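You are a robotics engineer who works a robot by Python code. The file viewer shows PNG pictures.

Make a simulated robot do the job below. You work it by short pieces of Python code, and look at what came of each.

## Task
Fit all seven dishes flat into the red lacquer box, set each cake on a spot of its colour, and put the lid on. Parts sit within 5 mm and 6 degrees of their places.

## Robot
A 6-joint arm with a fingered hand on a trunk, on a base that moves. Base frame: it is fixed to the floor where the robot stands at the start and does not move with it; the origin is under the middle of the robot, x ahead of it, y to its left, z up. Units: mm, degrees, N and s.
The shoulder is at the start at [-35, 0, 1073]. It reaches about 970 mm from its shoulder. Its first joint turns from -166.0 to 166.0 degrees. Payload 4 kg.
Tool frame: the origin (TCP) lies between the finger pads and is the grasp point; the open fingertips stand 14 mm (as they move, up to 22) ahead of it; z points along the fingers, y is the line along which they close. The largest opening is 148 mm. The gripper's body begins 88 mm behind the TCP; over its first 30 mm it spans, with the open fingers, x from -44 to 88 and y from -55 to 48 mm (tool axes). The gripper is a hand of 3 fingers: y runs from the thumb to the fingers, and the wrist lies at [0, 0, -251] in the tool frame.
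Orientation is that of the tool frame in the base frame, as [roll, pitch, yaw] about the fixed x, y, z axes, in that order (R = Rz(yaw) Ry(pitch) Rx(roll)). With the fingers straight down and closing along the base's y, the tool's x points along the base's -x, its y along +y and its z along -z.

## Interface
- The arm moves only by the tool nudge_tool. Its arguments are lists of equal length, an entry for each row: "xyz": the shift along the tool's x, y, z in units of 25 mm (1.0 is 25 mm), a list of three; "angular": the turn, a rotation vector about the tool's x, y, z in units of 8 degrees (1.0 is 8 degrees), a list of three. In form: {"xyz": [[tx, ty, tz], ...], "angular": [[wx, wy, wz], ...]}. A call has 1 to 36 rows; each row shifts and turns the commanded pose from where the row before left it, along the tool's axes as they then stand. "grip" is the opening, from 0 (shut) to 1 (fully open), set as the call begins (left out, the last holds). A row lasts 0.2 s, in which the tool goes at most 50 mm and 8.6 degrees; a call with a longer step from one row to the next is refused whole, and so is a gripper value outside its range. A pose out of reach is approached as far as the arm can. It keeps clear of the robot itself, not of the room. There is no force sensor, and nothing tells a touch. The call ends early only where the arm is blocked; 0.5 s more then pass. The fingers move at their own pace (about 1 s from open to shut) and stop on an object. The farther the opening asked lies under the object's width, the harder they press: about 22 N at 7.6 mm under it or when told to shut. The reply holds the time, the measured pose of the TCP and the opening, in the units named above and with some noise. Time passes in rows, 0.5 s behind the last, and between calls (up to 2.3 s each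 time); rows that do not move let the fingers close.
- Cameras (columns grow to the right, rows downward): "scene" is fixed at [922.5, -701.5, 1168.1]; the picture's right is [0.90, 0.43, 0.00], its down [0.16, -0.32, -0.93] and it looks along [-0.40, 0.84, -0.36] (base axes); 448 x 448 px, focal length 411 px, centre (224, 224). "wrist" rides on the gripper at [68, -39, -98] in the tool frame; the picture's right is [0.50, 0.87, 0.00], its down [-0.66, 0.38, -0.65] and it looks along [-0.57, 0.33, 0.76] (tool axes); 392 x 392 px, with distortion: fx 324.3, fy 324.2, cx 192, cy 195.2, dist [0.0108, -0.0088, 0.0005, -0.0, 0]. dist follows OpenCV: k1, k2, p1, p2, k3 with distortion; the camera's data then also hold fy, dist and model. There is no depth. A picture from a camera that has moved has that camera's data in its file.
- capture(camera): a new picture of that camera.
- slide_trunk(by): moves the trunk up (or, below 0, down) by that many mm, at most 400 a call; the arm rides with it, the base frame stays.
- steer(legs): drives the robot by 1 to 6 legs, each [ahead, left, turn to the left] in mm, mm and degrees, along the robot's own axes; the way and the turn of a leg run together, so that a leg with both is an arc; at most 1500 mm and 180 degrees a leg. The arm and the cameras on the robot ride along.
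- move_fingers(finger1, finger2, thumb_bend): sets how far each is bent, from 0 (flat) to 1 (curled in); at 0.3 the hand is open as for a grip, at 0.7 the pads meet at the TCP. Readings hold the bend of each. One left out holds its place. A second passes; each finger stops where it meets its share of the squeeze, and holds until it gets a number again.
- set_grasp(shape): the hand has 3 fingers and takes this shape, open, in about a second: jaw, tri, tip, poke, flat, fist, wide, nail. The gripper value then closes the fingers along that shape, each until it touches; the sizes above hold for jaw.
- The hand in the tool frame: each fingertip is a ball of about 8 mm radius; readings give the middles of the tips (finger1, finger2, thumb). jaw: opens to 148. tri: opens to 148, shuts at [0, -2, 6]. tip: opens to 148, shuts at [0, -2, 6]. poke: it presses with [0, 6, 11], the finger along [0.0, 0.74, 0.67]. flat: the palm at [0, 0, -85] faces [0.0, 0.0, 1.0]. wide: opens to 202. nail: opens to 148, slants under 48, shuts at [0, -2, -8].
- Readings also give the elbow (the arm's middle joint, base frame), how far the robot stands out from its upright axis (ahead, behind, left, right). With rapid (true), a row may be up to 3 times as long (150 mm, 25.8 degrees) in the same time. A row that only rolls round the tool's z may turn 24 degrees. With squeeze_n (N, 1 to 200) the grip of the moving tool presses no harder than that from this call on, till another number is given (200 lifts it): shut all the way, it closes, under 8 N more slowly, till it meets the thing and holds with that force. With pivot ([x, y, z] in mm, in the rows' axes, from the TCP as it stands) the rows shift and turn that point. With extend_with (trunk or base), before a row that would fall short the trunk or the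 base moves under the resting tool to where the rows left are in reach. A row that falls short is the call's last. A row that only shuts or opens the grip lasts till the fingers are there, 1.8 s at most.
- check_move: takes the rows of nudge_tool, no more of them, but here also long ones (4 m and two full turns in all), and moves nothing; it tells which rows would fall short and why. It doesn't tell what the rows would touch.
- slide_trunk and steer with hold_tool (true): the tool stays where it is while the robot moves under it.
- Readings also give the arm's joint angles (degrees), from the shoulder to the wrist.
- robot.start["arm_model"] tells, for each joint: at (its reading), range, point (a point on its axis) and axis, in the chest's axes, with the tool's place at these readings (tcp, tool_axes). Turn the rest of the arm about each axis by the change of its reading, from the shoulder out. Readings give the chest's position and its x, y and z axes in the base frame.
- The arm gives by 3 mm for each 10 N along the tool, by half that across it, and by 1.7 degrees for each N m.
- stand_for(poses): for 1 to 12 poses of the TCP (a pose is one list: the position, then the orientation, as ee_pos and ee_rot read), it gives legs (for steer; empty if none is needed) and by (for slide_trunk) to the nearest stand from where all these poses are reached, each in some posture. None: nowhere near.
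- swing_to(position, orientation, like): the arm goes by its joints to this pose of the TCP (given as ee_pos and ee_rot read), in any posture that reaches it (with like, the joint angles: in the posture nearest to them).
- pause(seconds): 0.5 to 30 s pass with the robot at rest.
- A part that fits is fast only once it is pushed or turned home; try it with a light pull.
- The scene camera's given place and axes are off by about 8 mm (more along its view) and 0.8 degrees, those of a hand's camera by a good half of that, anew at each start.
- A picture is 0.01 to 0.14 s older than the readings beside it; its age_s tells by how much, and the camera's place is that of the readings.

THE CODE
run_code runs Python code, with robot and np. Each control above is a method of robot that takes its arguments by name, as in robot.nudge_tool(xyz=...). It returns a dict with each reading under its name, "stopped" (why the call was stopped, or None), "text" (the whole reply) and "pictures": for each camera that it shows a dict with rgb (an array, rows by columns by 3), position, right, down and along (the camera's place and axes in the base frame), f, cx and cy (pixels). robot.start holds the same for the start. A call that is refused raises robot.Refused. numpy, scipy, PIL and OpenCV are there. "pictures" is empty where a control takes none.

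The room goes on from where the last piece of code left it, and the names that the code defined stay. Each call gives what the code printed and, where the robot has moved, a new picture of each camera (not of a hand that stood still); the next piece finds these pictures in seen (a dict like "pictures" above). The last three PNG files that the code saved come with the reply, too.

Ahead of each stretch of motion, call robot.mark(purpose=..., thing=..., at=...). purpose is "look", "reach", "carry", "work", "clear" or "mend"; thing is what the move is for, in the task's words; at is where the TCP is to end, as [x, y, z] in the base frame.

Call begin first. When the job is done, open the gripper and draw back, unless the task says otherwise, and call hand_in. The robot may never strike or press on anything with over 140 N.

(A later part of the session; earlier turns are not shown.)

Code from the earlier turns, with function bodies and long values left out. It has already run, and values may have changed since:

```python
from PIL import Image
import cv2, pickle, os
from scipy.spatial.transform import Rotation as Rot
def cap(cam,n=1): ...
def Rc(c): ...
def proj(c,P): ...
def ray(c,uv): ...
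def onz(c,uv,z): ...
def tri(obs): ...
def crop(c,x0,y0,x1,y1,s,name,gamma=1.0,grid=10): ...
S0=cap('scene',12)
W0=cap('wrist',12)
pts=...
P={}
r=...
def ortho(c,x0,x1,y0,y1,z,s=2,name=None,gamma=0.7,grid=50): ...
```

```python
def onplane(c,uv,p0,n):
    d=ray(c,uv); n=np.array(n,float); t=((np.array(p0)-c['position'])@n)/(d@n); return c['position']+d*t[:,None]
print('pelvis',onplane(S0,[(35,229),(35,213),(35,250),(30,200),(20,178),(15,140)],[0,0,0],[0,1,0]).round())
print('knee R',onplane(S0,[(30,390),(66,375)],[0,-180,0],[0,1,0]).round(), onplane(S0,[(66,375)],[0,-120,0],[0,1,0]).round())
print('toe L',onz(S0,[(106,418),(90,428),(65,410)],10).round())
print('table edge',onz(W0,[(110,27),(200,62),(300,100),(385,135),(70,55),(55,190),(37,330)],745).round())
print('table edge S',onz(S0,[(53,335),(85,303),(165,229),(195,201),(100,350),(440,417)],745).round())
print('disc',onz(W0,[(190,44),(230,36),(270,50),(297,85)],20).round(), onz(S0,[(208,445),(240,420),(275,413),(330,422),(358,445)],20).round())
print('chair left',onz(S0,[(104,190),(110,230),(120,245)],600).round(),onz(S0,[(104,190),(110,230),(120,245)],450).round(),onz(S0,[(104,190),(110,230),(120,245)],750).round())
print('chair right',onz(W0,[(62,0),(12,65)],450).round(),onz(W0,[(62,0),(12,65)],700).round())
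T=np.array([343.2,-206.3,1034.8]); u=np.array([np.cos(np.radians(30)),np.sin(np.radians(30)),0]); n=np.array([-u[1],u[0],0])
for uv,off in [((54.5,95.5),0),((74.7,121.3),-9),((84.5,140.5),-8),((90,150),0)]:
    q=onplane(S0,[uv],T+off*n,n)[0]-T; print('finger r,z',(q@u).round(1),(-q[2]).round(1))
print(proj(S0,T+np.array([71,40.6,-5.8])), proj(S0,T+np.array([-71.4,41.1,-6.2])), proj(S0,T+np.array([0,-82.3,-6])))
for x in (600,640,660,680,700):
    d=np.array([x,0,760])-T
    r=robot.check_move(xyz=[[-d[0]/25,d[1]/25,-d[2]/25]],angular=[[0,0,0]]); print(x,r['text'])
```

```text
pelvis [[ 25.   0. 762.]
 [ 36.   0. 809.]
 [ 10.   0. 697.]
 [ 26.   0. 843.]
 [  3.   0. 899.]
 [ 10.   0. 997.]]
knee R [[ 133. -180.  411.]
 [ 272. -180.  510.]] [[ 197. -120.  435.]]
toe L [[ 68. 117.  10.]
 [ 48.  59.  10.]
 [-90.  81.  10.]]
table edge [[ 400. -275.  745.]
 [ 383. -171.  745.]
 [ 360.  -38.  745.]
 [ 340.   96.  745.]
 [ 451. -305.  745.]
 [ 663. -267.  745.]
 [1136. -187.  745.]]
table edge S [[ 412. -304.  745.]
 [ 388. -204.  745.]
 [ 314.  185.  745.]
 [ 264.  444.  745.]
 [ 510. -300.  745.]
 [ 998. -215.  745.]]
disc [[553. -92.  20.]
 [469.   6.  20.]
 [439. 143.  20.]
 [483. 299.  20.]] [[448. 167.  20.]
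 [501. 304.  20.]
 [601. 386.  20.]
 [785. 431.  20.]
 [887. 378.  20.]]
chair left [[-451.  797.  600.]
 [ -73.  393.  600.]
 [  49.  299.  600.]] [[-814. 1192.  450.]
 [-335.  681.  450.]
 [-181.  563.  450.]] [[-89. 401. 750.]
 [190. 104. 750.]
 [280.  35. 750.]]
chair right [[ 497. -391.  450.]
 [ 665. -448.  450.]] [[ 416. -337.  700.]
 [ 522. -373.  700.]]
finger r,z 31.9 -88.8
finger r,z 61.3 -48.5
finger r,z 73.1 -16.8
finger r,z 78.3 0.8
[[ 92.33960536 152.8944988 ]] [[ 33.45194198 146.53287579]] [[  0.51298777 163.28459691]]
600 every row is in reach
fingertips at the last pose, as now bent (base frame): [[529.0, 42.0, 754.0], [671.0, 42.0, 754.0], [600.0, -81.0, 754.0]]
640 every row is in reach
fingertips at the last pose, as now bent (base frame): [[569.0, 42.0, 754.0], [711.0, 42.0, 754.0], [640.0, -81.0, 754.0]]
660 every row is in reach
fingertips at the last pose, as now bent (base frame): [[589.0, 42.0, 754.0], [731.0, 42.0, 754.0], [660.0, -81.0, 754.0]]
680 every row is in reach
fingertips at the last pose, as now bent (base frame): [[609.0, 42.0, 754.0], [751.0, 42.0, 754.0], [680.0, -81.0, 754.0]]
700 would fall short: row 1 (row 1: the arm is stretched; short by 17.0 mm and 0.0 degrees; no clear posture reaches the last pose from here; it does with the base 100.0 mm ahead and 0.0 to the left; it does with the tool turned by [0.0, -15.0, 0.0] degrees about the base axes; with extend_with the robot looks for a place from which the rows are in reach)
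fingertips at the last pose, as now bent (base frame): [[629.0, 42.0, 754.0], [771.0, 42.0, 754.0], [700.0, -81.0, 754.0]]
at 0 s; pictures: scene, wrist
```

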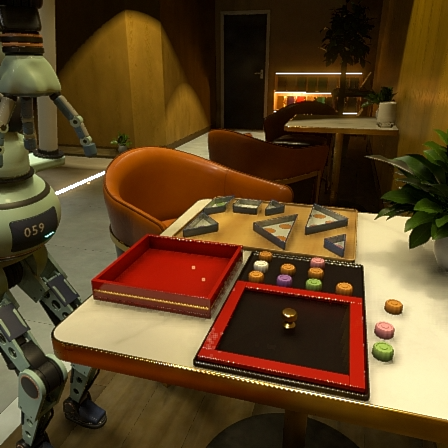

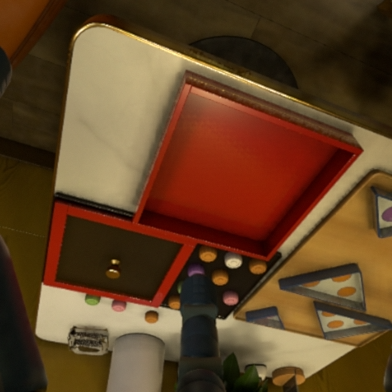

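```python
VIEWS={}
def pose_of(r):
    return np.array(r['ee_pos'],float), Rot.from_euler('xyz',r['ee_rot'],degrees=True).as_matrix()
W0['tp'],W0['tR']=pose_of(robot.start); VIEWS['w0']=W0
def show(r):
    print({k:r[k] for k in ('time_s','stopped','ee_pos','ee_rot','opening','fingertips','joint angles','robot x, y, heading','chest position') if k in r})
robot.mark(purpose='reach',thing='dishes',at=[513,-206,1035])
r=robot.steer(legs=[[170,0,0]]); print(r['text'])
LAST=r
def look(name,n=6):
    c=cap('wrist',n); c['tp'],c['tR']=pose_of(LAST); c['opening']=LAST['opening']; c['tips']=LAST['fingertips']; VIEWS[name]=c; return c
W1=look('w1'); print({k:v for k,v in W1.items() if k!='rgb'})
crop(W1,0,0,392,392,3,'a.png',0.7,20);
```

```text
time_s: 1.3
ee_pos: [516.4, -206.9, 1035.1]
ee_rot: [180.0, -0.3, 179.9]
opening: 148.0
shape: jaw
bend: [0.3, 0.3, 0.3]
fingertips: [[71.4, 41.1, 6.2], [-71.0, 40.6, 5.8], [-0.1, -82.3, 6.0]]
joint angles: [31.4, 3.5, 0.0, 109.1, 5.8, 59.3, -124.0]
elbow: [247.3, -29.4, 1431.7]
trunk travel left (down, up): [-225.0, 92.0]
robot x, y, heading: [173.8, 1.6, -0.5]
stands out: [429.0, 300.0, 345.0, 296.0]
chest position: [110.5, -0.6, 1078.0]
chest axes: [[0.9851, -0.0039, -0.1721], [0.004, 1.0, 0.0], [0.1721, -0.0007, 0.9851]]
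{'position': array([ 450. , -246.6, 1132. ]), 'right': array([-0.4975,  0.8675,  0.0036]), 'down': array([0.6599, 0.3757, 0.6507]), 'along': array([ 0.5631,  0.3262, -0.7593]), 'f': 324.3, 'cx': 192.0, 'cy': 195.2, 'fy': 324.2, 'dist': array([ 0.0108, -0.0088,  0.0005, -0.    ,  0.    ]), 'model': 'radial', 'age_s': 0.044, 'ee_pos': None, 'ee_rot': None, 'tp': array([ 516.4, -206.9, 1035.1]), 'tR': array([[-9.99984769e-01,  1.74532837e-03, -5.23595586e-03],
       [ 1.74530444e-03,  9.99998477e-01,  9.13847620e-06],
       [ 5.23596383e-03,  1.22463176e-16, -9.99986292e-01]]), 'opening': 148.0, 'tips': [[71.4, 41.1, 6.2], [-71.0, 40.6, 5.8], [-0.1, -82.3, 6.0]]}
at 1 s; pictures: scene, wrist, a.png
```

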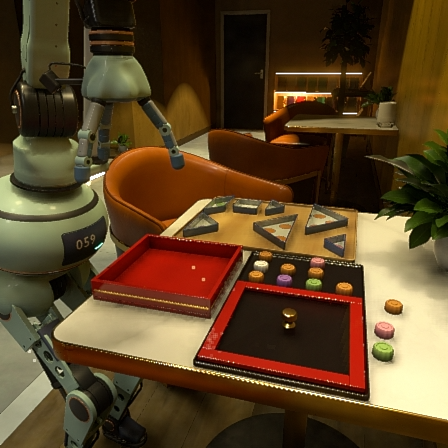

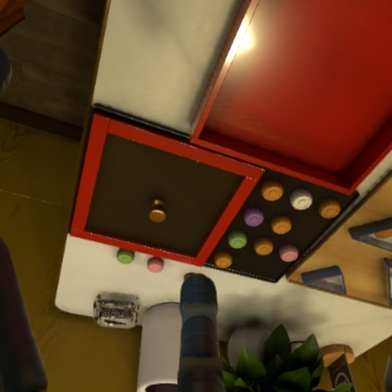

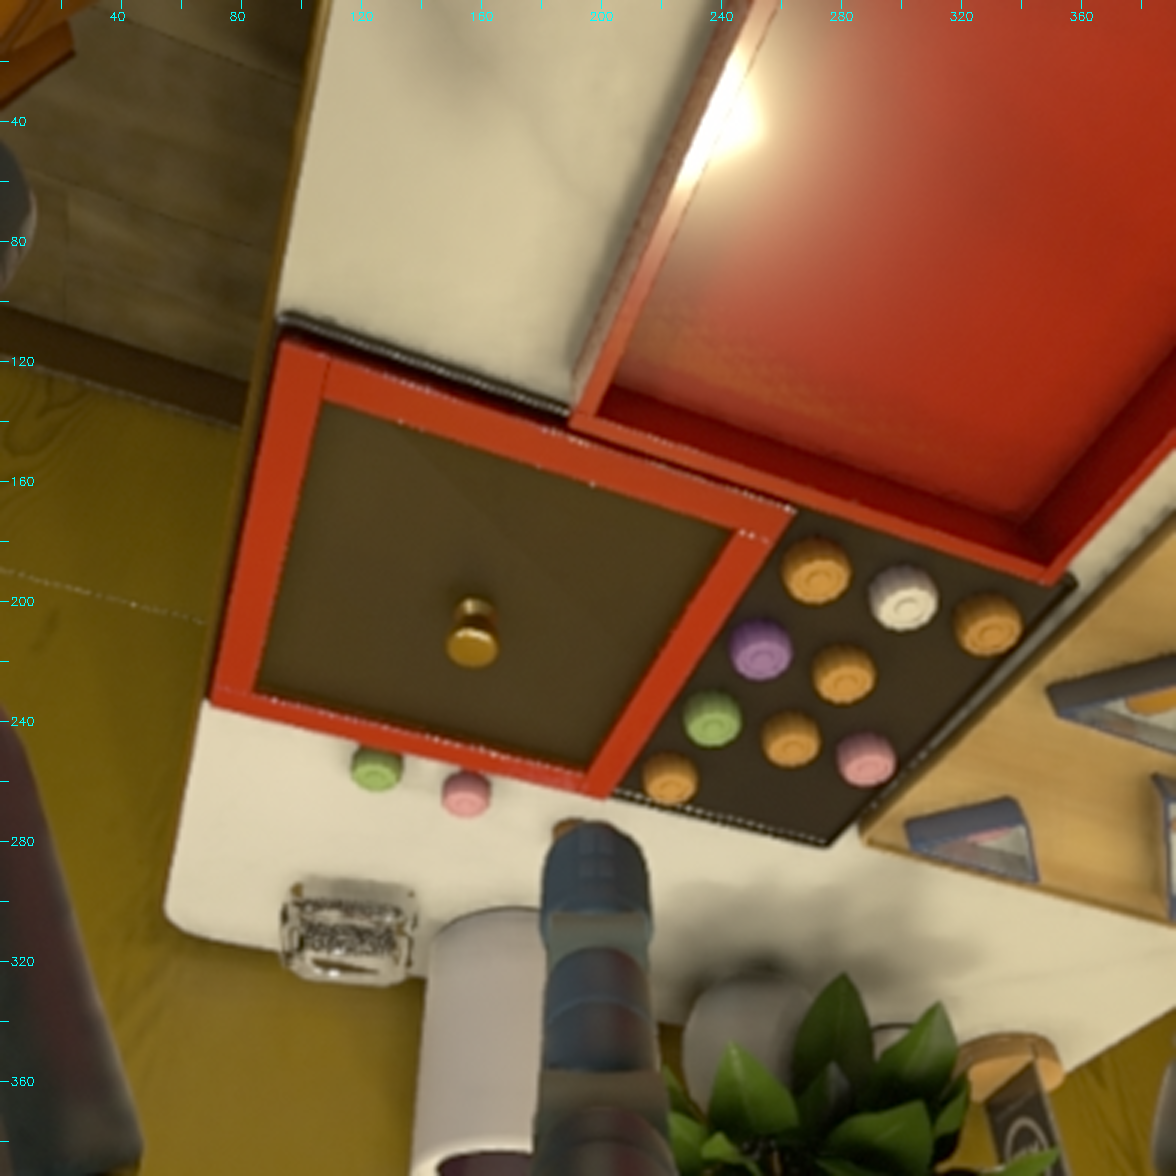

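```python
for i in range(4):
    p=robot.capture(camera='wrist')['pictures']['wrist']; print(p['position'],p['right'],p['along'],p['age_s'])
print(seen['wrist']['position'], r['pictures'].keys())
for c in (W0,W1):
    print(c['tR'].T@(c['position']-c['tp']), (Rc(c)@c['tR']).round(4))
if 'wrist' in r['pictures']:
    p=r['pictures']['wrist']; print(p['position'], W1['tR'].T@(p['position']-W1['tp']), (Rc(p)@W1['tR']).round(4))
rr=robot.check_move(xyz=[[0,0,0]],angular=[[0,0,0]]); print(rr)
S1v=cap('scene',8)
crop(S1v,60,40,200,200,7,'a.png',0.6);
```

```text
[ 450.  -246.6 1132. ] [-0.4975  0.8675  0.0036] [ 0.5631  0.3262 -0.7593] 0.044
[ 450.  -246.6 1132. ] [-0.4975  0.8675  0.0036] [ 0.5631  0.3262 -0.7593] 0.044
[ 450.  -246.6 1132. ] [-0.4975  0.8675  0.0036] [ 0.5631  0.3262 -0.7593] 0.044
[ 450.  -246.6 1132. ] [-0.4975  0.8675  0.0036] [ 0.5631  0.3262 -0.7593] 0.044
[ 450.  -246.6 1132. ] dict_keys([])
[ 68.7704141  -37.7        -97.58012167] [[ 0.5002  0.8659  0.0022]
 [-0.653   0.3789 -0.6558]
 [-0.5687  0.3265  0.755 ]]
[ 66.83706498 -39.81582934 -96.55136705] [[ 0.499   0.8666 -0.001 ]
 [-0.6558  0.3769 -0.6542]
 [-0.5665  0.3271  0.7564]]
{'stopped': None, 'text': 'every row is in reach\nfingertips at the last pose, as now bent (base frame): [[443.0, -166.0, 1029.0], [585.0, -166.0, 1029.0], [513.0, -289.0, 1029.0]]', 'every row is in reach': '', 'fingertips at the last pose, as now bent (base frame)': [[443.0, -166.0, 1029.0], [585.0, -166.0, 1029.0], [513.0, -289.0, 1029.0]], 'pictures': {}}
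at 1 s; pictures: scene, wrist, a.png
```

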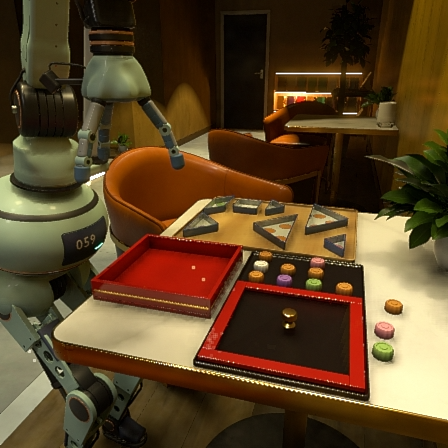

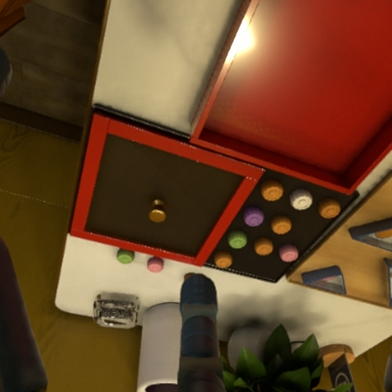

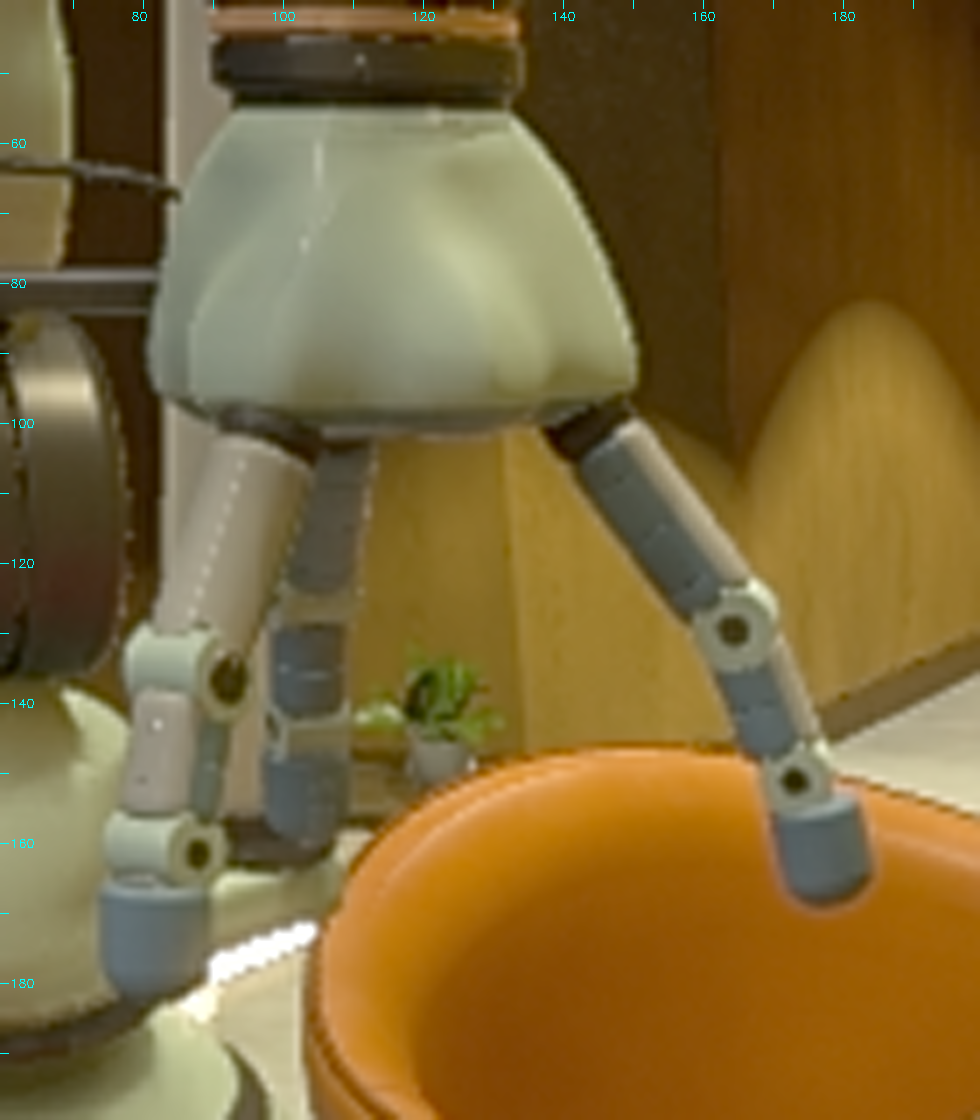

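```python
import time; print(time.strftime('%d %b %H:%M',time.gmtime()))
KEY='fingertips at the last pose, as now bent (base frame)'
D0=np.diag([-1.,1,-1])
def Rz(a): return Rot.from_euler('z',a,degrees=True).as_matrix()
def Rt(psi): return Rz(psi)@D0
def cm_tips(v):
    return np.array(robot.check_move(xyz=[list(np.array(v,float)/25)],angular=[[0,0,0]])[KEY])
def query_cmd():
    tips=np.array(LAST['fingertips']); A=[];B=[]
    for v in ([0,0,0],[1500.3,0.2,0.4],[-1500.1,0.6,0.8],[0.7,1500.4,0.1],[0.5,-1500.2,0.55]):
        t=cm_tips(v); A+=list(tips+np.array(v)); B+=list(t)
    A=np.array(A);B=np.array(B); a=A.mean(0); b=B.mean(0)
    R,_=Rot.align_vectors(B-b,A-a); R=R.as_matrix()
    return b-R@a,R
t=time.time(); p,R=query_cmd(); print(time.time()-t,p,Rot.from_matrix(R).as_euler('xyz',degrees=True))
CMD={'p':p,'R':R,'psi':0.0}
def plan(wps,vmax=42.,wmax=7.5,rad=30.,acc=3,endv=None):
    """wps: list of (x,y,z,psi[,vmax]) ; returns poses on a rounded, eased path"""
    pts=[np.r_[CMD['p'],CMD['psi'],wps[0][4] if len(wps[0])>4 else vmax]]+[np.r_[np.array(w[:4],float),w[4] if len(w)>4 else vmax] for w in wps]
    dense=[pts[0][:4]]; vm=[pts[0][4]]
    def seg(a,b,v,n=40):
        for s in np.linspace(0,1,n+1)[1:]: dense.append(a+(b-a)*s); vm.append(v)
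    cur=pts[0][:4]
    for i in range(1,len(pts)):
        b=pts[i][:4]
        if i<len(pts)-1:
            a=pts[i-1][:4]; c=pts[i+1][:4]
            la=max(np.linalg.norm((b-a)[:3]),1e-6); lc=max(np.linalg.norm((c-b)[:3]),1e-6)
            p0=b+(a-b)*min(rad/la,0.45); p2=b+(c-b)*min(rad/lc,0.45)
            seg(cur,p0,pts[i][4])
            for s in np.linspace(0,1,21)[1:]:
                dense.append((1-s)**2*p0+2*s*(1-s)*b+s*s*p2); vm.append(pts[i][4]*(1-s)+pts[i+1][4]*s)
            cur=p2
        else: seg(cur,b,pts[i][4])
    dense=np.array(dense); vm=np.array(vm); d=np.diff(dense,axis=0)
    c=np.maximum(np.linalg.norm(d[:,:3],axis=1)/vm[1:],np.abs(d[:,3])/wmax)+1e-9
    s=np.r_[0,np.cumsum(c)]; L=s[-1]
    n=max(1,int(np.ceil(L)))
    while True:
        w=np.array([min(1,(i+1)/acc,(n-i)/acc) for i in range(n)])
        if w.sum()>=L or (L<0.5 and n>=1): break
        n+=1
    ss=np.cumsum(w)/w.sum()*L
    return np.array([np.interp(ss,s,dense[:,k]) for k in range(4)]).T
def rows_of(poses,tilt=None):
    p,R=CMD['p'].copy(),CMD['R'].copy(); xyz=[];ang=[]; n=len(poses)
    E0=R@Rt(CMD['psi']).T; e0=Rot.from_matrix(E0).as_rotvec(); e1=np.zeros(3) if tilt is None else np.radians(np.array(tilt,float))
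    for i,q in enumerate(poses):
        e=e0+(e1-e0)*(i+1)/n
        Rn=Rot.from_rotvec(e).as_matrix()@Rt(q[3])
        xyz.append((R.T@(q[:3]-p)/25).tolist()); ang.append((np.degrees(Rot.from_matrix(R.T@Rn).as_rotvec())/8).tolist())
        p,R=q[:3].copy(),Rn
    return xyz,ang,p,R
def check(wps,**k):
    tilt=k.pop('tilt',None); poses=plan(wps,**k); xyz,ang,p,R=rows_of(poses,tilt)
    print(len(xyz),'rows:',robot.check_move(xyz=xyz[:36],angular=ang[:36])['text'].split('\n')[0])
LOG=[]
def go(wps,grip=None,squeeze=None,tilt=None,hold=0,quiet=False,**k):
    global LAST
    poses=plan(wps,**k); xyz,ang,p,R=rows_of(poses,tilt)
    xyz+=[[0,0,0]]*hold; ang+=[[0,0,0]]*hold
    assert len(xyz)<=36,len(xyz)
    t=robot.check_move(xyz=xyz,angular=ang)['text']
    assert t.startswith('every row'),t
    kw={}
    if grip is not None: kw['grip']=grip
    if squeeze is not None: kw['squeeze_n']=squeeze
    r=robot.nudge_tool(xyz=xyz,angular=ang,**kw); LAST=r
    CMD.update(p=p,R=R,psi=poses[-1][3]); LOG.append((p.copy(),R.copy(),r['ee_pos'],r['ee_rot']))
    mp,mR=pose_of(r)
    if not quiet: print('t',r['time_s'],'rows',len(xyz),'stopped',r['stopped'],'pos',mp,'err',(mp-p).round(1),'rot err',np.degrees(Rot.from_matrix(mR@R.T).as_rotvec()).round(2),'open',r['opening'],'q',r['joint angles'])
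    if r['stopped']: print(r['text']); raise RuntimeError('stopped')
    return r
def grip(g,squeeze=None,n=1):
    global LAST
    kw={} if squeeze is None else {'squeeze_n':squeeze}
    r=robot.nudge_tool(xyz=[[0,0,0]]*n,angular=[[0,0,0]]*n,grip=g,**kw); LAST=r
    mp,mR=pose_of(r); print('t',r['time_s'],'grip: open',r['opening'],'tips',r['fingertips'],'err',(mp-CMD['p']).round(1),np.degrees(Rot.from_matrix(mR@CMD['R'].T).as_rotvec()).round(2),r['stopped']); return r
check([(450,30,970,-40)]); check([(450,30,970,-40),(393,203,870,-80.5),(393,203,775,-80.5)])
```

```text
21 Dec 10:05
Traceback (most recent call last):
  File "code8", line 16, in <module>
    t=time.time(); p,R=query_cmd(); print(time.time()-t,p,Rot.from_matrix(R).as_euler('xyz',degrees=True))
                       ~~~~~~~~~^^
  File "code8", line 12, in query_cmd
    t=cm_tips(v); A+=list(tips+np.array(v)); B+=list(t)
  File "code8", line 8, in cm_tips
    return np.array(robot.check_move(xyz=[list(np.array(v,float)/25)],angular=[[0,0,0]])[KEY])
                    ~~~~~~~~~~~~~~~~^^^^^^^^^^^^^^^^^^^^^^^^^^^^^^^^^^^^^^^^^^^^^^^^^^^^
Refused: 60.012 is not a number from -60 to 60
at 1 s; pictures: scene, wrist
```

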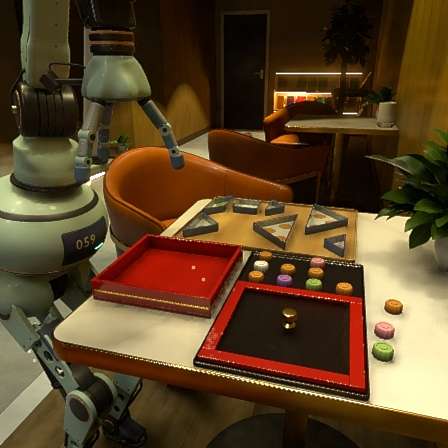

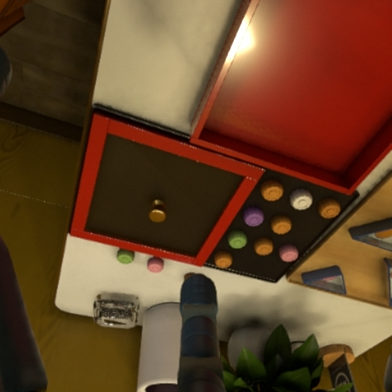

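```python
def query_cmd():
    tips=np.array(LAST['fingertips']); A=[];B=[]
    for v in ([0,0,0],[1200.3,0.2,0.4],[-1200.1,0.6,0.8],[0.7,1200.4,0.1],[0.5,-1200.2,0.55]):
        t=cm_tips(v); A+=list(tips+np.array(v)); B+=list(t)
    A=np.array(A);B=np.array(B); a=A.mean(0); b=B.mean(0)
    R,_=Rot.align_vectors(B-b,A-a); R=R.as_matrix()
    return b-R@a,R
t=time.time(); p,R=query_cmd(); print(time.time()-t,p,Rot.from_matrix(R).as_euler('xyz',degrees=True))
CMD={'p':p,'R':R,'psi':0.0}
def plan(wps,vmax=42.,wmax=7.5,rad=30.,acc=3):
    pts=[np.r_[CMD['p'],CMD['psi'],wps[0][4] if len(wps[0])>4 else vmax]]+[np.r_[np.array(w[:4],float),w[4] if len(w)>4 else vmax] for w in wps]
    dense=[pts[0][:4]]; vm=[pts[0][4]]
    def seg(a,b,v,n=40):
        for s in np.linspace(0,1,n+1)[1:]: dense.append(a+(b-a)*s); vm.append(v)
    cur=pts[0][:4]
    for i in range(1,len(pts)):
        b=pts[i][:4]
        if i<len(pts)-1:
            a=pts[i-1][:4]; c=pts[i+1][:4]
            la=max(np.linalg.norm((b-a)[:3]),1e-6); lc=max(np.linalg.norm((c-b)[:3]),1e-6)
            p0=b+(a-b)*min(rad/la,0.45); p2=b+(c-b)*min(rad/lc,0.45)
            seg(cur,p0,pts[i][4])
            for s in np.linspace(0,1,21)[1:]:
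                dense.append((1-s)**2*p0+2*s*(1-s)*b+s*s*p2); vm.append(pts[i][4]*(1-s)+pts[i+1][4]*s)
            cur=p2
        else: seg(cur,b,pts[i][4])
    dense=np.array(dense); vm=np.array(vm); d=np.diff(dense,axis=0)
    c=np.maximum(np.linalg.norm(d[:,:3],axis=1)/vm[1:],np.abs(d[:,3])/wmax)+1e-9
    s=np.r_[0,np.cumsum(c)]; L=s[-1]
    n=max(1,int(np.ceil(L)))
    while True:
        w=np.array([min(1,(i+1)/acc,(n-i)/acc) for i in range(n)])
        if w.sum()>=L: break
        n+=1
    ss=np.cumsum(w)/w.sum()*L
    return np.array([np.interp(ss,s,dense[:,k]) for k in range(4)]).T
def rows_of(poses,tilt=None):
    p,R=CMD['p'].copy(),CMD['R'].copy(); xyz=[];ang=[]; n=len(poses)
    E0=R@Rt(CMD['psi']).T; e0=Rot.from_matrix(E0).as_rotvec(); e1=np.zeros(3) if tilt is None else np.radians(np.array(tilt,float))
    for i,q in enumerate(poses):
        e=e0+(e1-e0)*(i+1)/n
        Rn=Rot.from_rotvec(e).as_matrix()@Rt(q[3])
        xyz.append((R.T@(q[:3]-p)/25).tolist()); ang.append((np.degrees(Rot.from_matrix(R.T@Rn).as_rotvec())/8).tolist())
        p,R=q[:3].copy(),Rn
    return xyz,ang,p,R
def check(wps,**k):
    tilt=k.pop('tilt',None); poses=plan(wps,**k); xyz,ang,p,R=rows_of(poses,tilt)
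    print(len(xyz),'rows:',robot.check_move(xyz=xyz[:36],angular=ang[:36])['text'].split('\n')[0])
LOG=[]
def go(wps,grip=None,squeeze=None,tilt=None,hold=0,quiet=False,**k):
    global LAST
    poses=plan(wps,**k); xyz,ang,p,R=rows_of(poses,tilt)
    xyz+=[[0,0,0]]*hold; ang+=[[0,0,0]]*hold
    assert len(xyz)<=36,len(xyz)
    t=robot.check_move(xyz=xyz,angular=ang)['text']
    assert t.startswith('every row'),t
    kw={}
    if grip is not None: kw['grip']=grip
    if squeeze is not None: kw['squeeze_n']=squeeze
    r=robot.nudge_tool(xyz=xyz,angular=ang,**kw); LAST=r
    CMD.update(p=p,R=R,psi=poses[-1][3]); LOG.append((p.copy(),R.copy(),r['ee_pos'],r['ee_rot']))
    mp,mR=pose_of(r)
    if not quiet: print('t',r['time_s'],'rows',len(xyz),'stopped',r['stopped'],'pos',mp,'err',(mp-p).round(1),'rot err',np.degrees(Rot.from_matrix(mR@R.T).as_rotvec()).round(2),'open',r['opening'],'q',r['joint angles'])
    if r['stopped']: print(r['text']); raise RuntimeError('stopped')
    return r
def grip(g,squeeze=None,n=1):
    global LAST
    kw={} if squeeze is None else {'squeeze_n':squeeze}
    r=robot.nudge_tool(xyz=[[0,0,0]]*n,angular=[[0,0,0]]*n,grip=g,**kw); LAST=r
    mp,mR=pose_of(r); print('t',r['time_s'],'grip: open',r['opening'],'tips',r['fingertips'],'err',(mp-CMD['p']).round(1),np.degrees(Rot.from_matrix(mR@CMD['R'].T).as_rotvec()).round(2),r['stopped']); return r
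check([(460,30,970,-40)]); check([(460,30,970,-40),(393,203,870,-80.5),(393,203,775,-80.5)])
```

```text
3.4284446239471436 [ 513.92121964 -206.73625522 1034.90285731] [ 1.79987226e+02 -7.10126273e-02  1.79778177e+02]
8 rows: every row is in reach
16 rows: every row is in reach
at 1 s; pictures: scene, wrist
```

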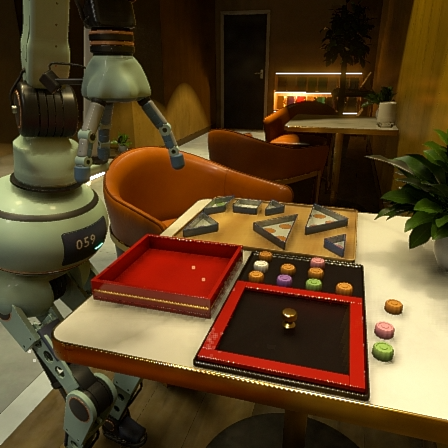

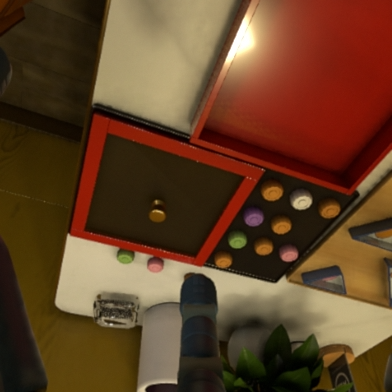

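```python
robot.mark(purpose='reach',thing='medium triangle dish',at=[393,203,775])
r=go([(450,60,965,-45)])
print(r['text']); print(r['pictures'].keys())
W2=look('w2'); print(W2['tR'].T@(W2['position']-W2['tp']), CMD['R'].T@(W2['position']-CMD['p']), (Rc(W2)@CMD['R']).round(4))
for c,p in r['pictures'].items(): print(c,p['position'],p['age_s'])
SV={}; SV['w1']=S1v; SV['w0']=S0; SV['w2']=cap('scene',6)
crop(W2,0,0,392,392,3,'a.png',0.7,20);
```

```text
t 3.8 rows 9 stopped None pos [449.6  60.1 966.7] err [-0.4  0.1  1.7] rot err [-0.   0.   0.1] open 148.0 q [-12.1, -6.6, 0.0, 134.4, -3.0, 42.7, -31.0]
time_s: 3.8
ee_pos: [449.6, 60.1, 966.7]
ee_rot: [-180.0, 0.0, 135.1]
opening: 148.0
shape: jaw
bend: [0.3, 0.3, 0.3]
fingertips: [[71.4, 41.1, 6.2], [-71.0, 40.6, 5.8], [-0.1, -82.3, 6.0]]
joint angles: [-12.1, -6.6, 0.0, 134.4, -3.0, 42.7, -31.0]
elbow: [196.3, -2.4, 1443.4]
joints allow a turn about the tool's z of: [200.0, -140.0]
trunk travel left (down, up): [-225.0, 92.0]
robot x, y, heading: [173.7, 1.7, -0.5]
stands out: [368.0, 302.0, 345.0, 260.0]
chest position: [106.9, -0.8, 1078.0]
chest axes: [[0.9857, -0.0038, -0.1687], [0.0039, 1.0, 0.0], [0.1687, -0.0006, 0.9857]]
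dict_keys([])
[ 66.88800884 -37.99637184 -97.        ] [ 67.17514421 -38.32518754 -98.7       ] [[ 0.4994  0.8663  0.0009]
 [-0.6547  0.3781 -0.6545]
 [-0.5674  0.3263  0.756 ]]
at 4 s; pictures: scene, wrist, a.png
```

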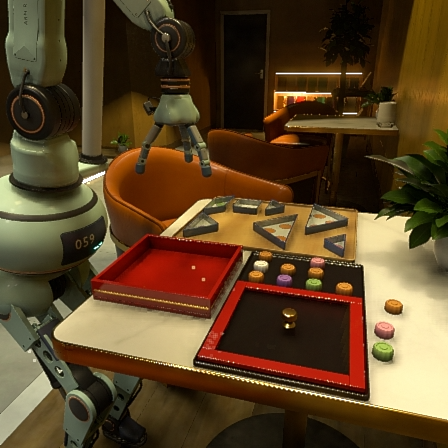

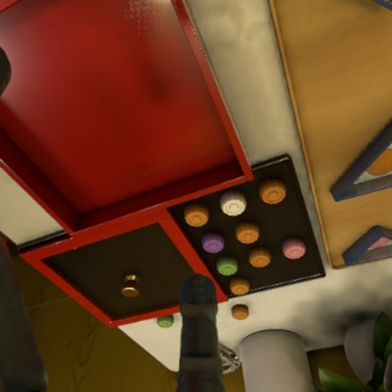

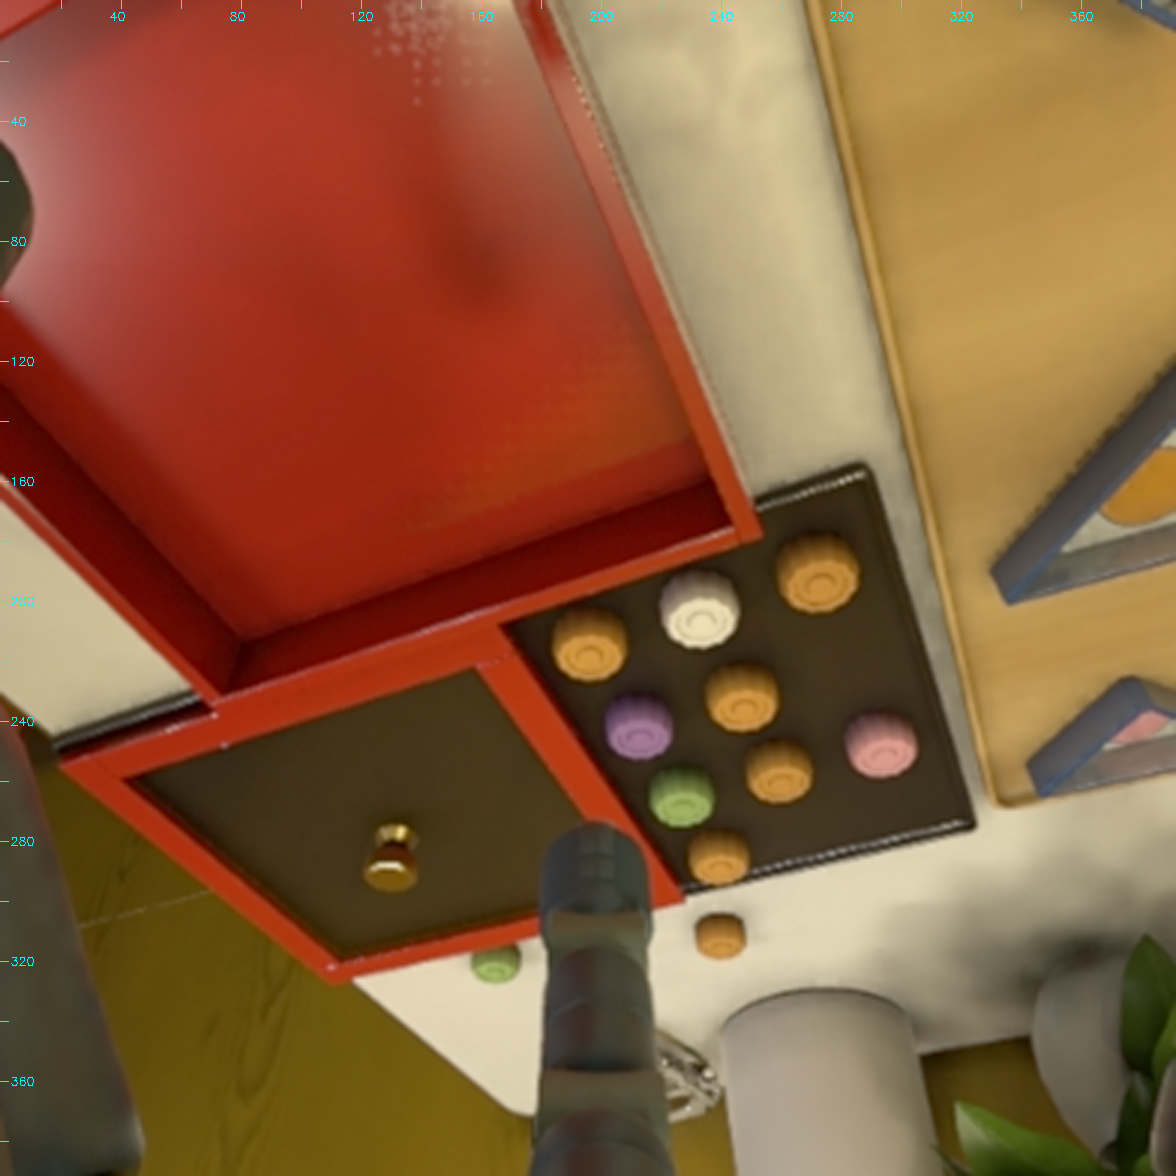

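```python
r=go([(394,203,850,-80.5)],grip=0.22)
print(r['text'])
W3=look('w3'); print(W3['tR'].T@(W3['position']-W3['tp']), CMD['R'].T@(W3['position']-CMD['p']), (Rc(W3)@CMD['R']).round(4))
SV['w3']=cap('scene',6)
crop(W3,0,0,392,392,3,'a.png',0.7,20); crop(SV['w3'],140,110,250,245,8,'b.png',0.6);
```

```text
t 5.7 rows 7 stopped None pos [394.2 203.2 849.6] err [ 0.2  0.2 -0.4] rot err [-0.1  -0.02 -0.1 ] open 38.4 q [-39.5, 13.2, 0.0, 138.2, -16.8, 22.0, 45.1]
time_s: 5.7
ee_pos: [394.2, 203.2, 849.6]
ee_rot: [180.0, 0.1, 99.4]
opening: 38.4
shape: jaw
bend: [0.6, 0.6, 0.58]
fingertips: [[21.8, 12.5, 5.8], [-22.2, 13.1, 5.8], [0.4, -30.1, 6.1]]
joint angles: [-39.5, 13.2, 0.0, 138.2, -16.8, 22.0, 45.1]
elbow: [289.6, 77.2, 1405.6]
joints allow a turn about the tool's z of: [130.0, -220.0]
trunk travel left (down, up): [-225.0, 92.0]
robot x, y, heading: [173.7, 1.6, -0.5]
stands out: [279.0, 302.0, 344.0, 260.0]
chest position: [106.8, -0.9, 1078.0]
chest axes: [[0.9857, -0.0038, -0.1686], [0.0039, 1.0, 0.0001], [0.1686, -0.0007, 0.9857]]
[ 67.63324705 -39.15141572 -98.41819212] [ 68.0373925 -38.8027476 -97.9      ] [[ 0.4974  0.8675  0.0012]
 [-0.6549  0.3764 -0.6552]
 [-0.5689  0.3251  0.7554]]
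at 6 s; pictures: scene, wrist, a.png, b.png
```

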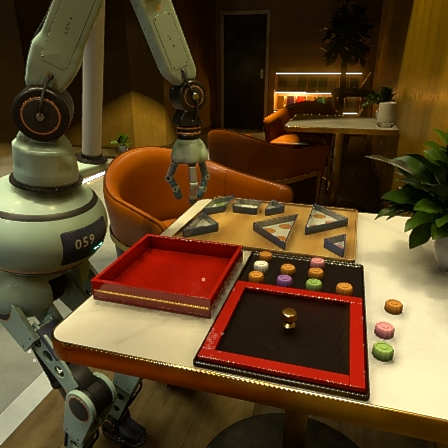

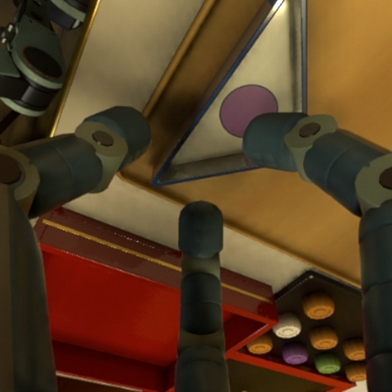

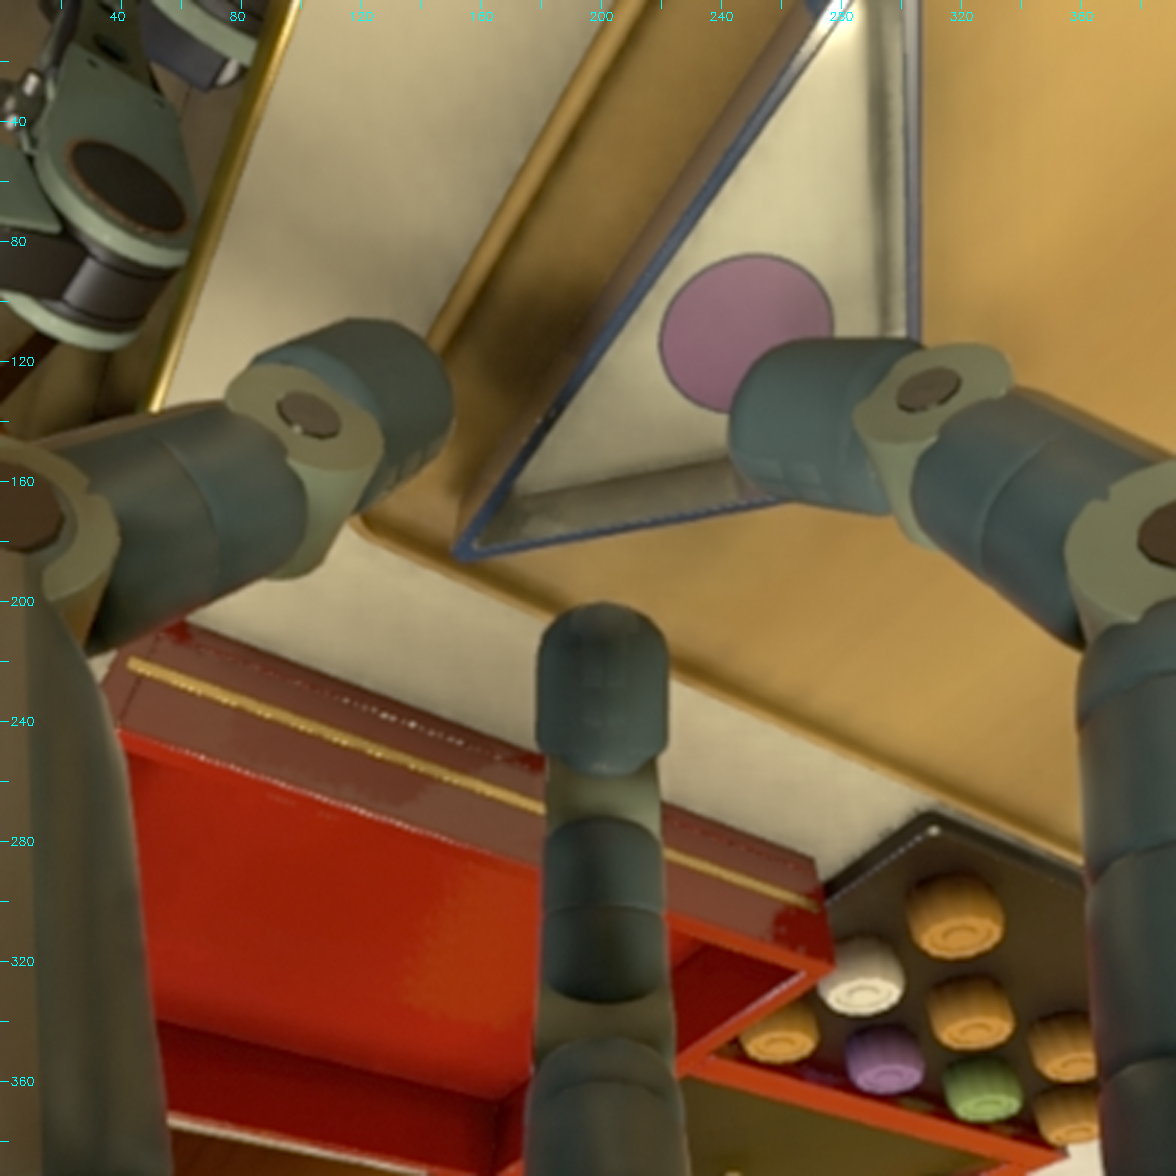

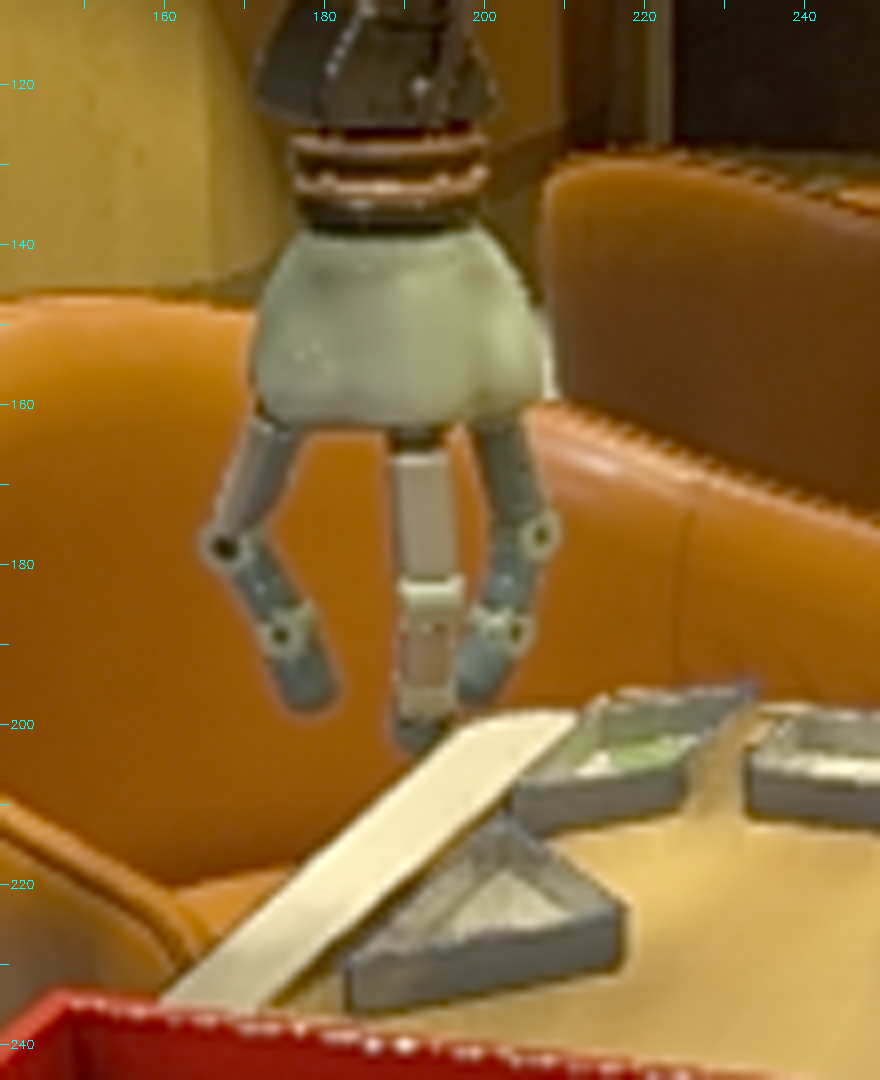

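```python
from scipy.ndimage import map_coordinates, gaussian_filter
# nominal mount
MT=np.array([67.55,-39.0,-98.0]); a_=np.radians(40.9); c30,s30=np.cos(np.pi/6),.5
MR=np.array([[.5,c30,0],[-c30*np.cos(a_),s30*np.cos(a_),-np.sin(a_)],[-c30*np.sin(a_),s30*np.sin(a_),np.cos(a_)]])
print(MR.round(4))
def toolpose(c):
    R=Rc(c).T@MR; return c['position']-R@MT,R
PAR={'wc':np.zeros(6),'sc':np.zeros(6),
 'box':np.array([493.,-50,9.5]),'boxd':np.array([789.,117,109,751,746]), # ztop, outer, inner, zfloor, ztable
 'lid':np.array([768.,-128,9.5]),'lidd':np.array([765.,114,92]),
 'dd':np.array([778.,20,215,2,3]), # ztop,height,S,inset,wall
}
def cam(name,P=None):
    P=P or PAR
    if name=='scene':
        c=dict(S0); d=P['sc']; R=Rc(S0)@Rot.from_rotvec(np.radians(d[3:])).as_matrix().T; c['position']=S0['position']+d[:3]
    else:
        c=dict(VIEWS[name]); p,Rtool=toolpose(c); d=P['wc']; e=P.get('v_'+name,np.zeros(6))
        p=p+e[:3]; Rtool=Rot.from_rotvec(np.radians(e[3:])).as_matrix()@Rtool
        c['position']=p+Rtool@(MT+d[:3]); R=MR@Rot.from_rotvec(np.radians(d[3:])).as_matrix().T@Rtool.T
        c['toolp'],c['toolR']=p,Rtool
    c['right'],c['down'],c['along']=R; return c
def inset(V,g):
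    V=np.array(V,float); n=len(V); out=[]
    for i in range(n):
        a=V[i]-V[i-1]; b=V[(i+1)%n]-V[i]; a/=np.linalg.norm(a); b/=np.linalg.norm(b)
        na=np.array([-a[1],a[0]]); nb=np.array([-b[1],b[0]])
        out.append(V[i]+np.linalg.solve(np.array([na,nb]),[g,g]))
    return np.array(out)
LAY={'M':[(0,-.5),(.5,-.5),(.5,0)],'P':[(.25,-.25),(.5,0),(.5,.5),(.25,.25)],'S1':[(.25,.25),(0,0),(.25,-.25)],
     'Q':[(0,0),(-.25,-.25),(0,-.5),(.25,-.25)],'S2':[(0,-.5),(-.25,-.25),(-.5,-.5)],'L1':[(-.5,.5),(0,0),(.5,.5)],'L2':[(-.5,-.5),(0,0),(-.5,.5)]}
CEN={k:np.mean(v,0) for k,v in LAY.items()}
def R2(a): a=np.radians(a); return np.array([[np.cos(a),-np.sin(a)],[np.sin(a),np.cos(a)]])
def dish_local(k,P=None,inner=False):
    P=P or PAR; S,g,t=P['dd'][2:5]
    return inset((np.array(LAY[k])-CEN[k])*S,g+(t if inner else 0))
def place2(V,pose,z): 
    Q=V@R2(pose[2]).T+pose[:2]; return np.c_[Q,np.full(len(Q),z)]
SQ=np.array([(-1,-1),(1,-1),(1,1),(-1,1)],float)
def loops(P=None):
    P=P or PAR; L={}; b=P['boxd']
    L['box.ot']=place2(SQ*b[1],P['box'],b[0]); L['box.it']=place2(SQ*b[2],P['box'],b[0]); L['box.if']=place2(SQ*b[2],P['box'],b[3]); L['box.ob']=place2(SQ*b[1],P['box'],b[4])
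    l=P['lidd']; L['lid.ot']=place2(SQ*l[1],P['lid'],l[0]); L['lid.it']=place2(SQ*l[2],P['lid'],l[0])
    for k in LAY:
        if k in P:
            z=P[k][3] if len(P[k])>3 else P['dd'][0]; o=dish_local(k,P); i=dish_local(k,P,True)
            L[k+'.ot']=place2(o,P[k],z); L[k+'.it']=place2(i,P[k],z); L[k+'.ob']=place2(o,P[k],z-P['dd'][1])
    return L
# initial dish poses from the scene picture
corn={'M':[(182.7,229.5),(217.7,222.7),(202.5,211.5)],'P':[(203.5,207.5),(225,205.3),(234.5,195),(214.5,197)],'S1':[(345.3,233.7),(323.5,238.3),(343.3,248.5)],
'Q':[(232.5,205.7),(256.3,207.7),(261.5,199.7),(239,197.7)],'S2':[(264.7,208.8),(284.3,205),(271.3,199)],'L1':[(297,213.7),(253,222.5),(284.5,241.5)],'L2':[(305,226.5),(347.5,218),(313.5,202.7)]}
def fit2(A,B):
    a=A.mean(0);b=B.mean(0);H=(A-a).T@(B-b); th=np.degrees(np.arctan2(H[0,1]-H[1,0],H[0,0]+H[1,1])); t=b-R2(th)@a
    return np.r_[t,th],np.abs(A@R2(th).T+t-B).max()
for k,v in corn.items():
    B=onz(S0,v,778)[:,:2]; PAR[k],e=fit2(dish_local(k),B); print(k,PAR[k].round(1),round(e,1),B.round().tolist())
def overlay(name,keys,s=3,box=None,out='a.png',gamma=0.7,P=None,pts=None,img=None,extra=None):
    c=cam(name,P); 
    if img is not None: c['rgb']=img
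    H=c['rgb'].shape[0]; x0,y0,x1,y1=box or (0,0,H,H)
    a=crop(c,x0,y0,x1,y1,s,None,gamma,20).copy(); L=loops(P)
    if extra: L.update(extra); keys=list(keys)+list(extra)
    for k,V in L.items():
        if not any(k.startswith(q) for q in keys): continue
        col={'ot':(0,255,0),'it':(0,255,255),'ob':(255,0,255),'if':(255,255,0)}.get(k[-2:],(255,255,255))
        for i in range(len(V)):
            Q=V[i]+(V[(i+1)%len(V)]-V[i])*np.linspace(0,1,max(3,int(np.linalg.norm(V[(i+1)%len(V)]-V[i])/2)))[:,None]
            Q=Q[(Q-c['position'])@c['along']>0.5*np.linalg.norm(Q-c['position'],axis=1)]
            if len(Q)==0: continue
            for u in (proj(c,Q)-[x0,y0]+0.5)*s:
                if 0<=u[0]<a.shape[1] and 0<=u[1]<a.shape[0]: cv2.circle(a,(int(u[0]),int(u[1])),1,col,-1)
    if pts is not None:
        for u in (np.array(pts)-[x0,y0]+0.5)*s: cv2.circle(a,(int(u[0]),int(u[1])),2,(255,255,255),-1)
    if out: Image.fromarray(a).save(out)
    return a
overlay('w3',['box','M','lid'],out='a.png'); overlay('w2',['box','L1','S1','lid','M'],out='b.png'); overlay('w0',['box','L','S1','lid','M'],out='c.png');
```

```text
[[ 0.5     0.866   0.    ]
 [-0.6546  0.3779 -0.6547]
 [-0.567   0.3274  0.7559]]
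M [416.8 208.7  53.2] 1.9 [[405.0, 133.0], [463.0, 216.0], [384.0, 278.0]]
P [384.5 387.6   6.3] 7.8 [[369.0, 311.0], [418.0, 357.0], [400.0, 465.0], [351.0, 418.0]]
S1 [775.2 235.7   7.5] 2.0 [[785.0, 284.0], [743.0, 231.0], [797.0, 191.0]]
Q [468.  410.1 144.9] 5.5 [[440.0, 363.0], [511.0, 376.0], [497.0, 456.0], [425.0, 445.0]]
S2 [544.9 430.1 -80.9] 1.6 [[537.0, 378.0], [577.0, 437.0], [522.0, 476.0]]
L1 [615.4 268.9 -81.6] 1.6 [[634.0, 377.0], [548.0, 258.0], [663.0, 172.0]]
L2 [700.1 396.2   7.5] 3.2 [[681.0, 289.0], [769.0, 403.0], [651.0, 497.0]]
at 6 s; pictures: a.png, b.png, c.png
```

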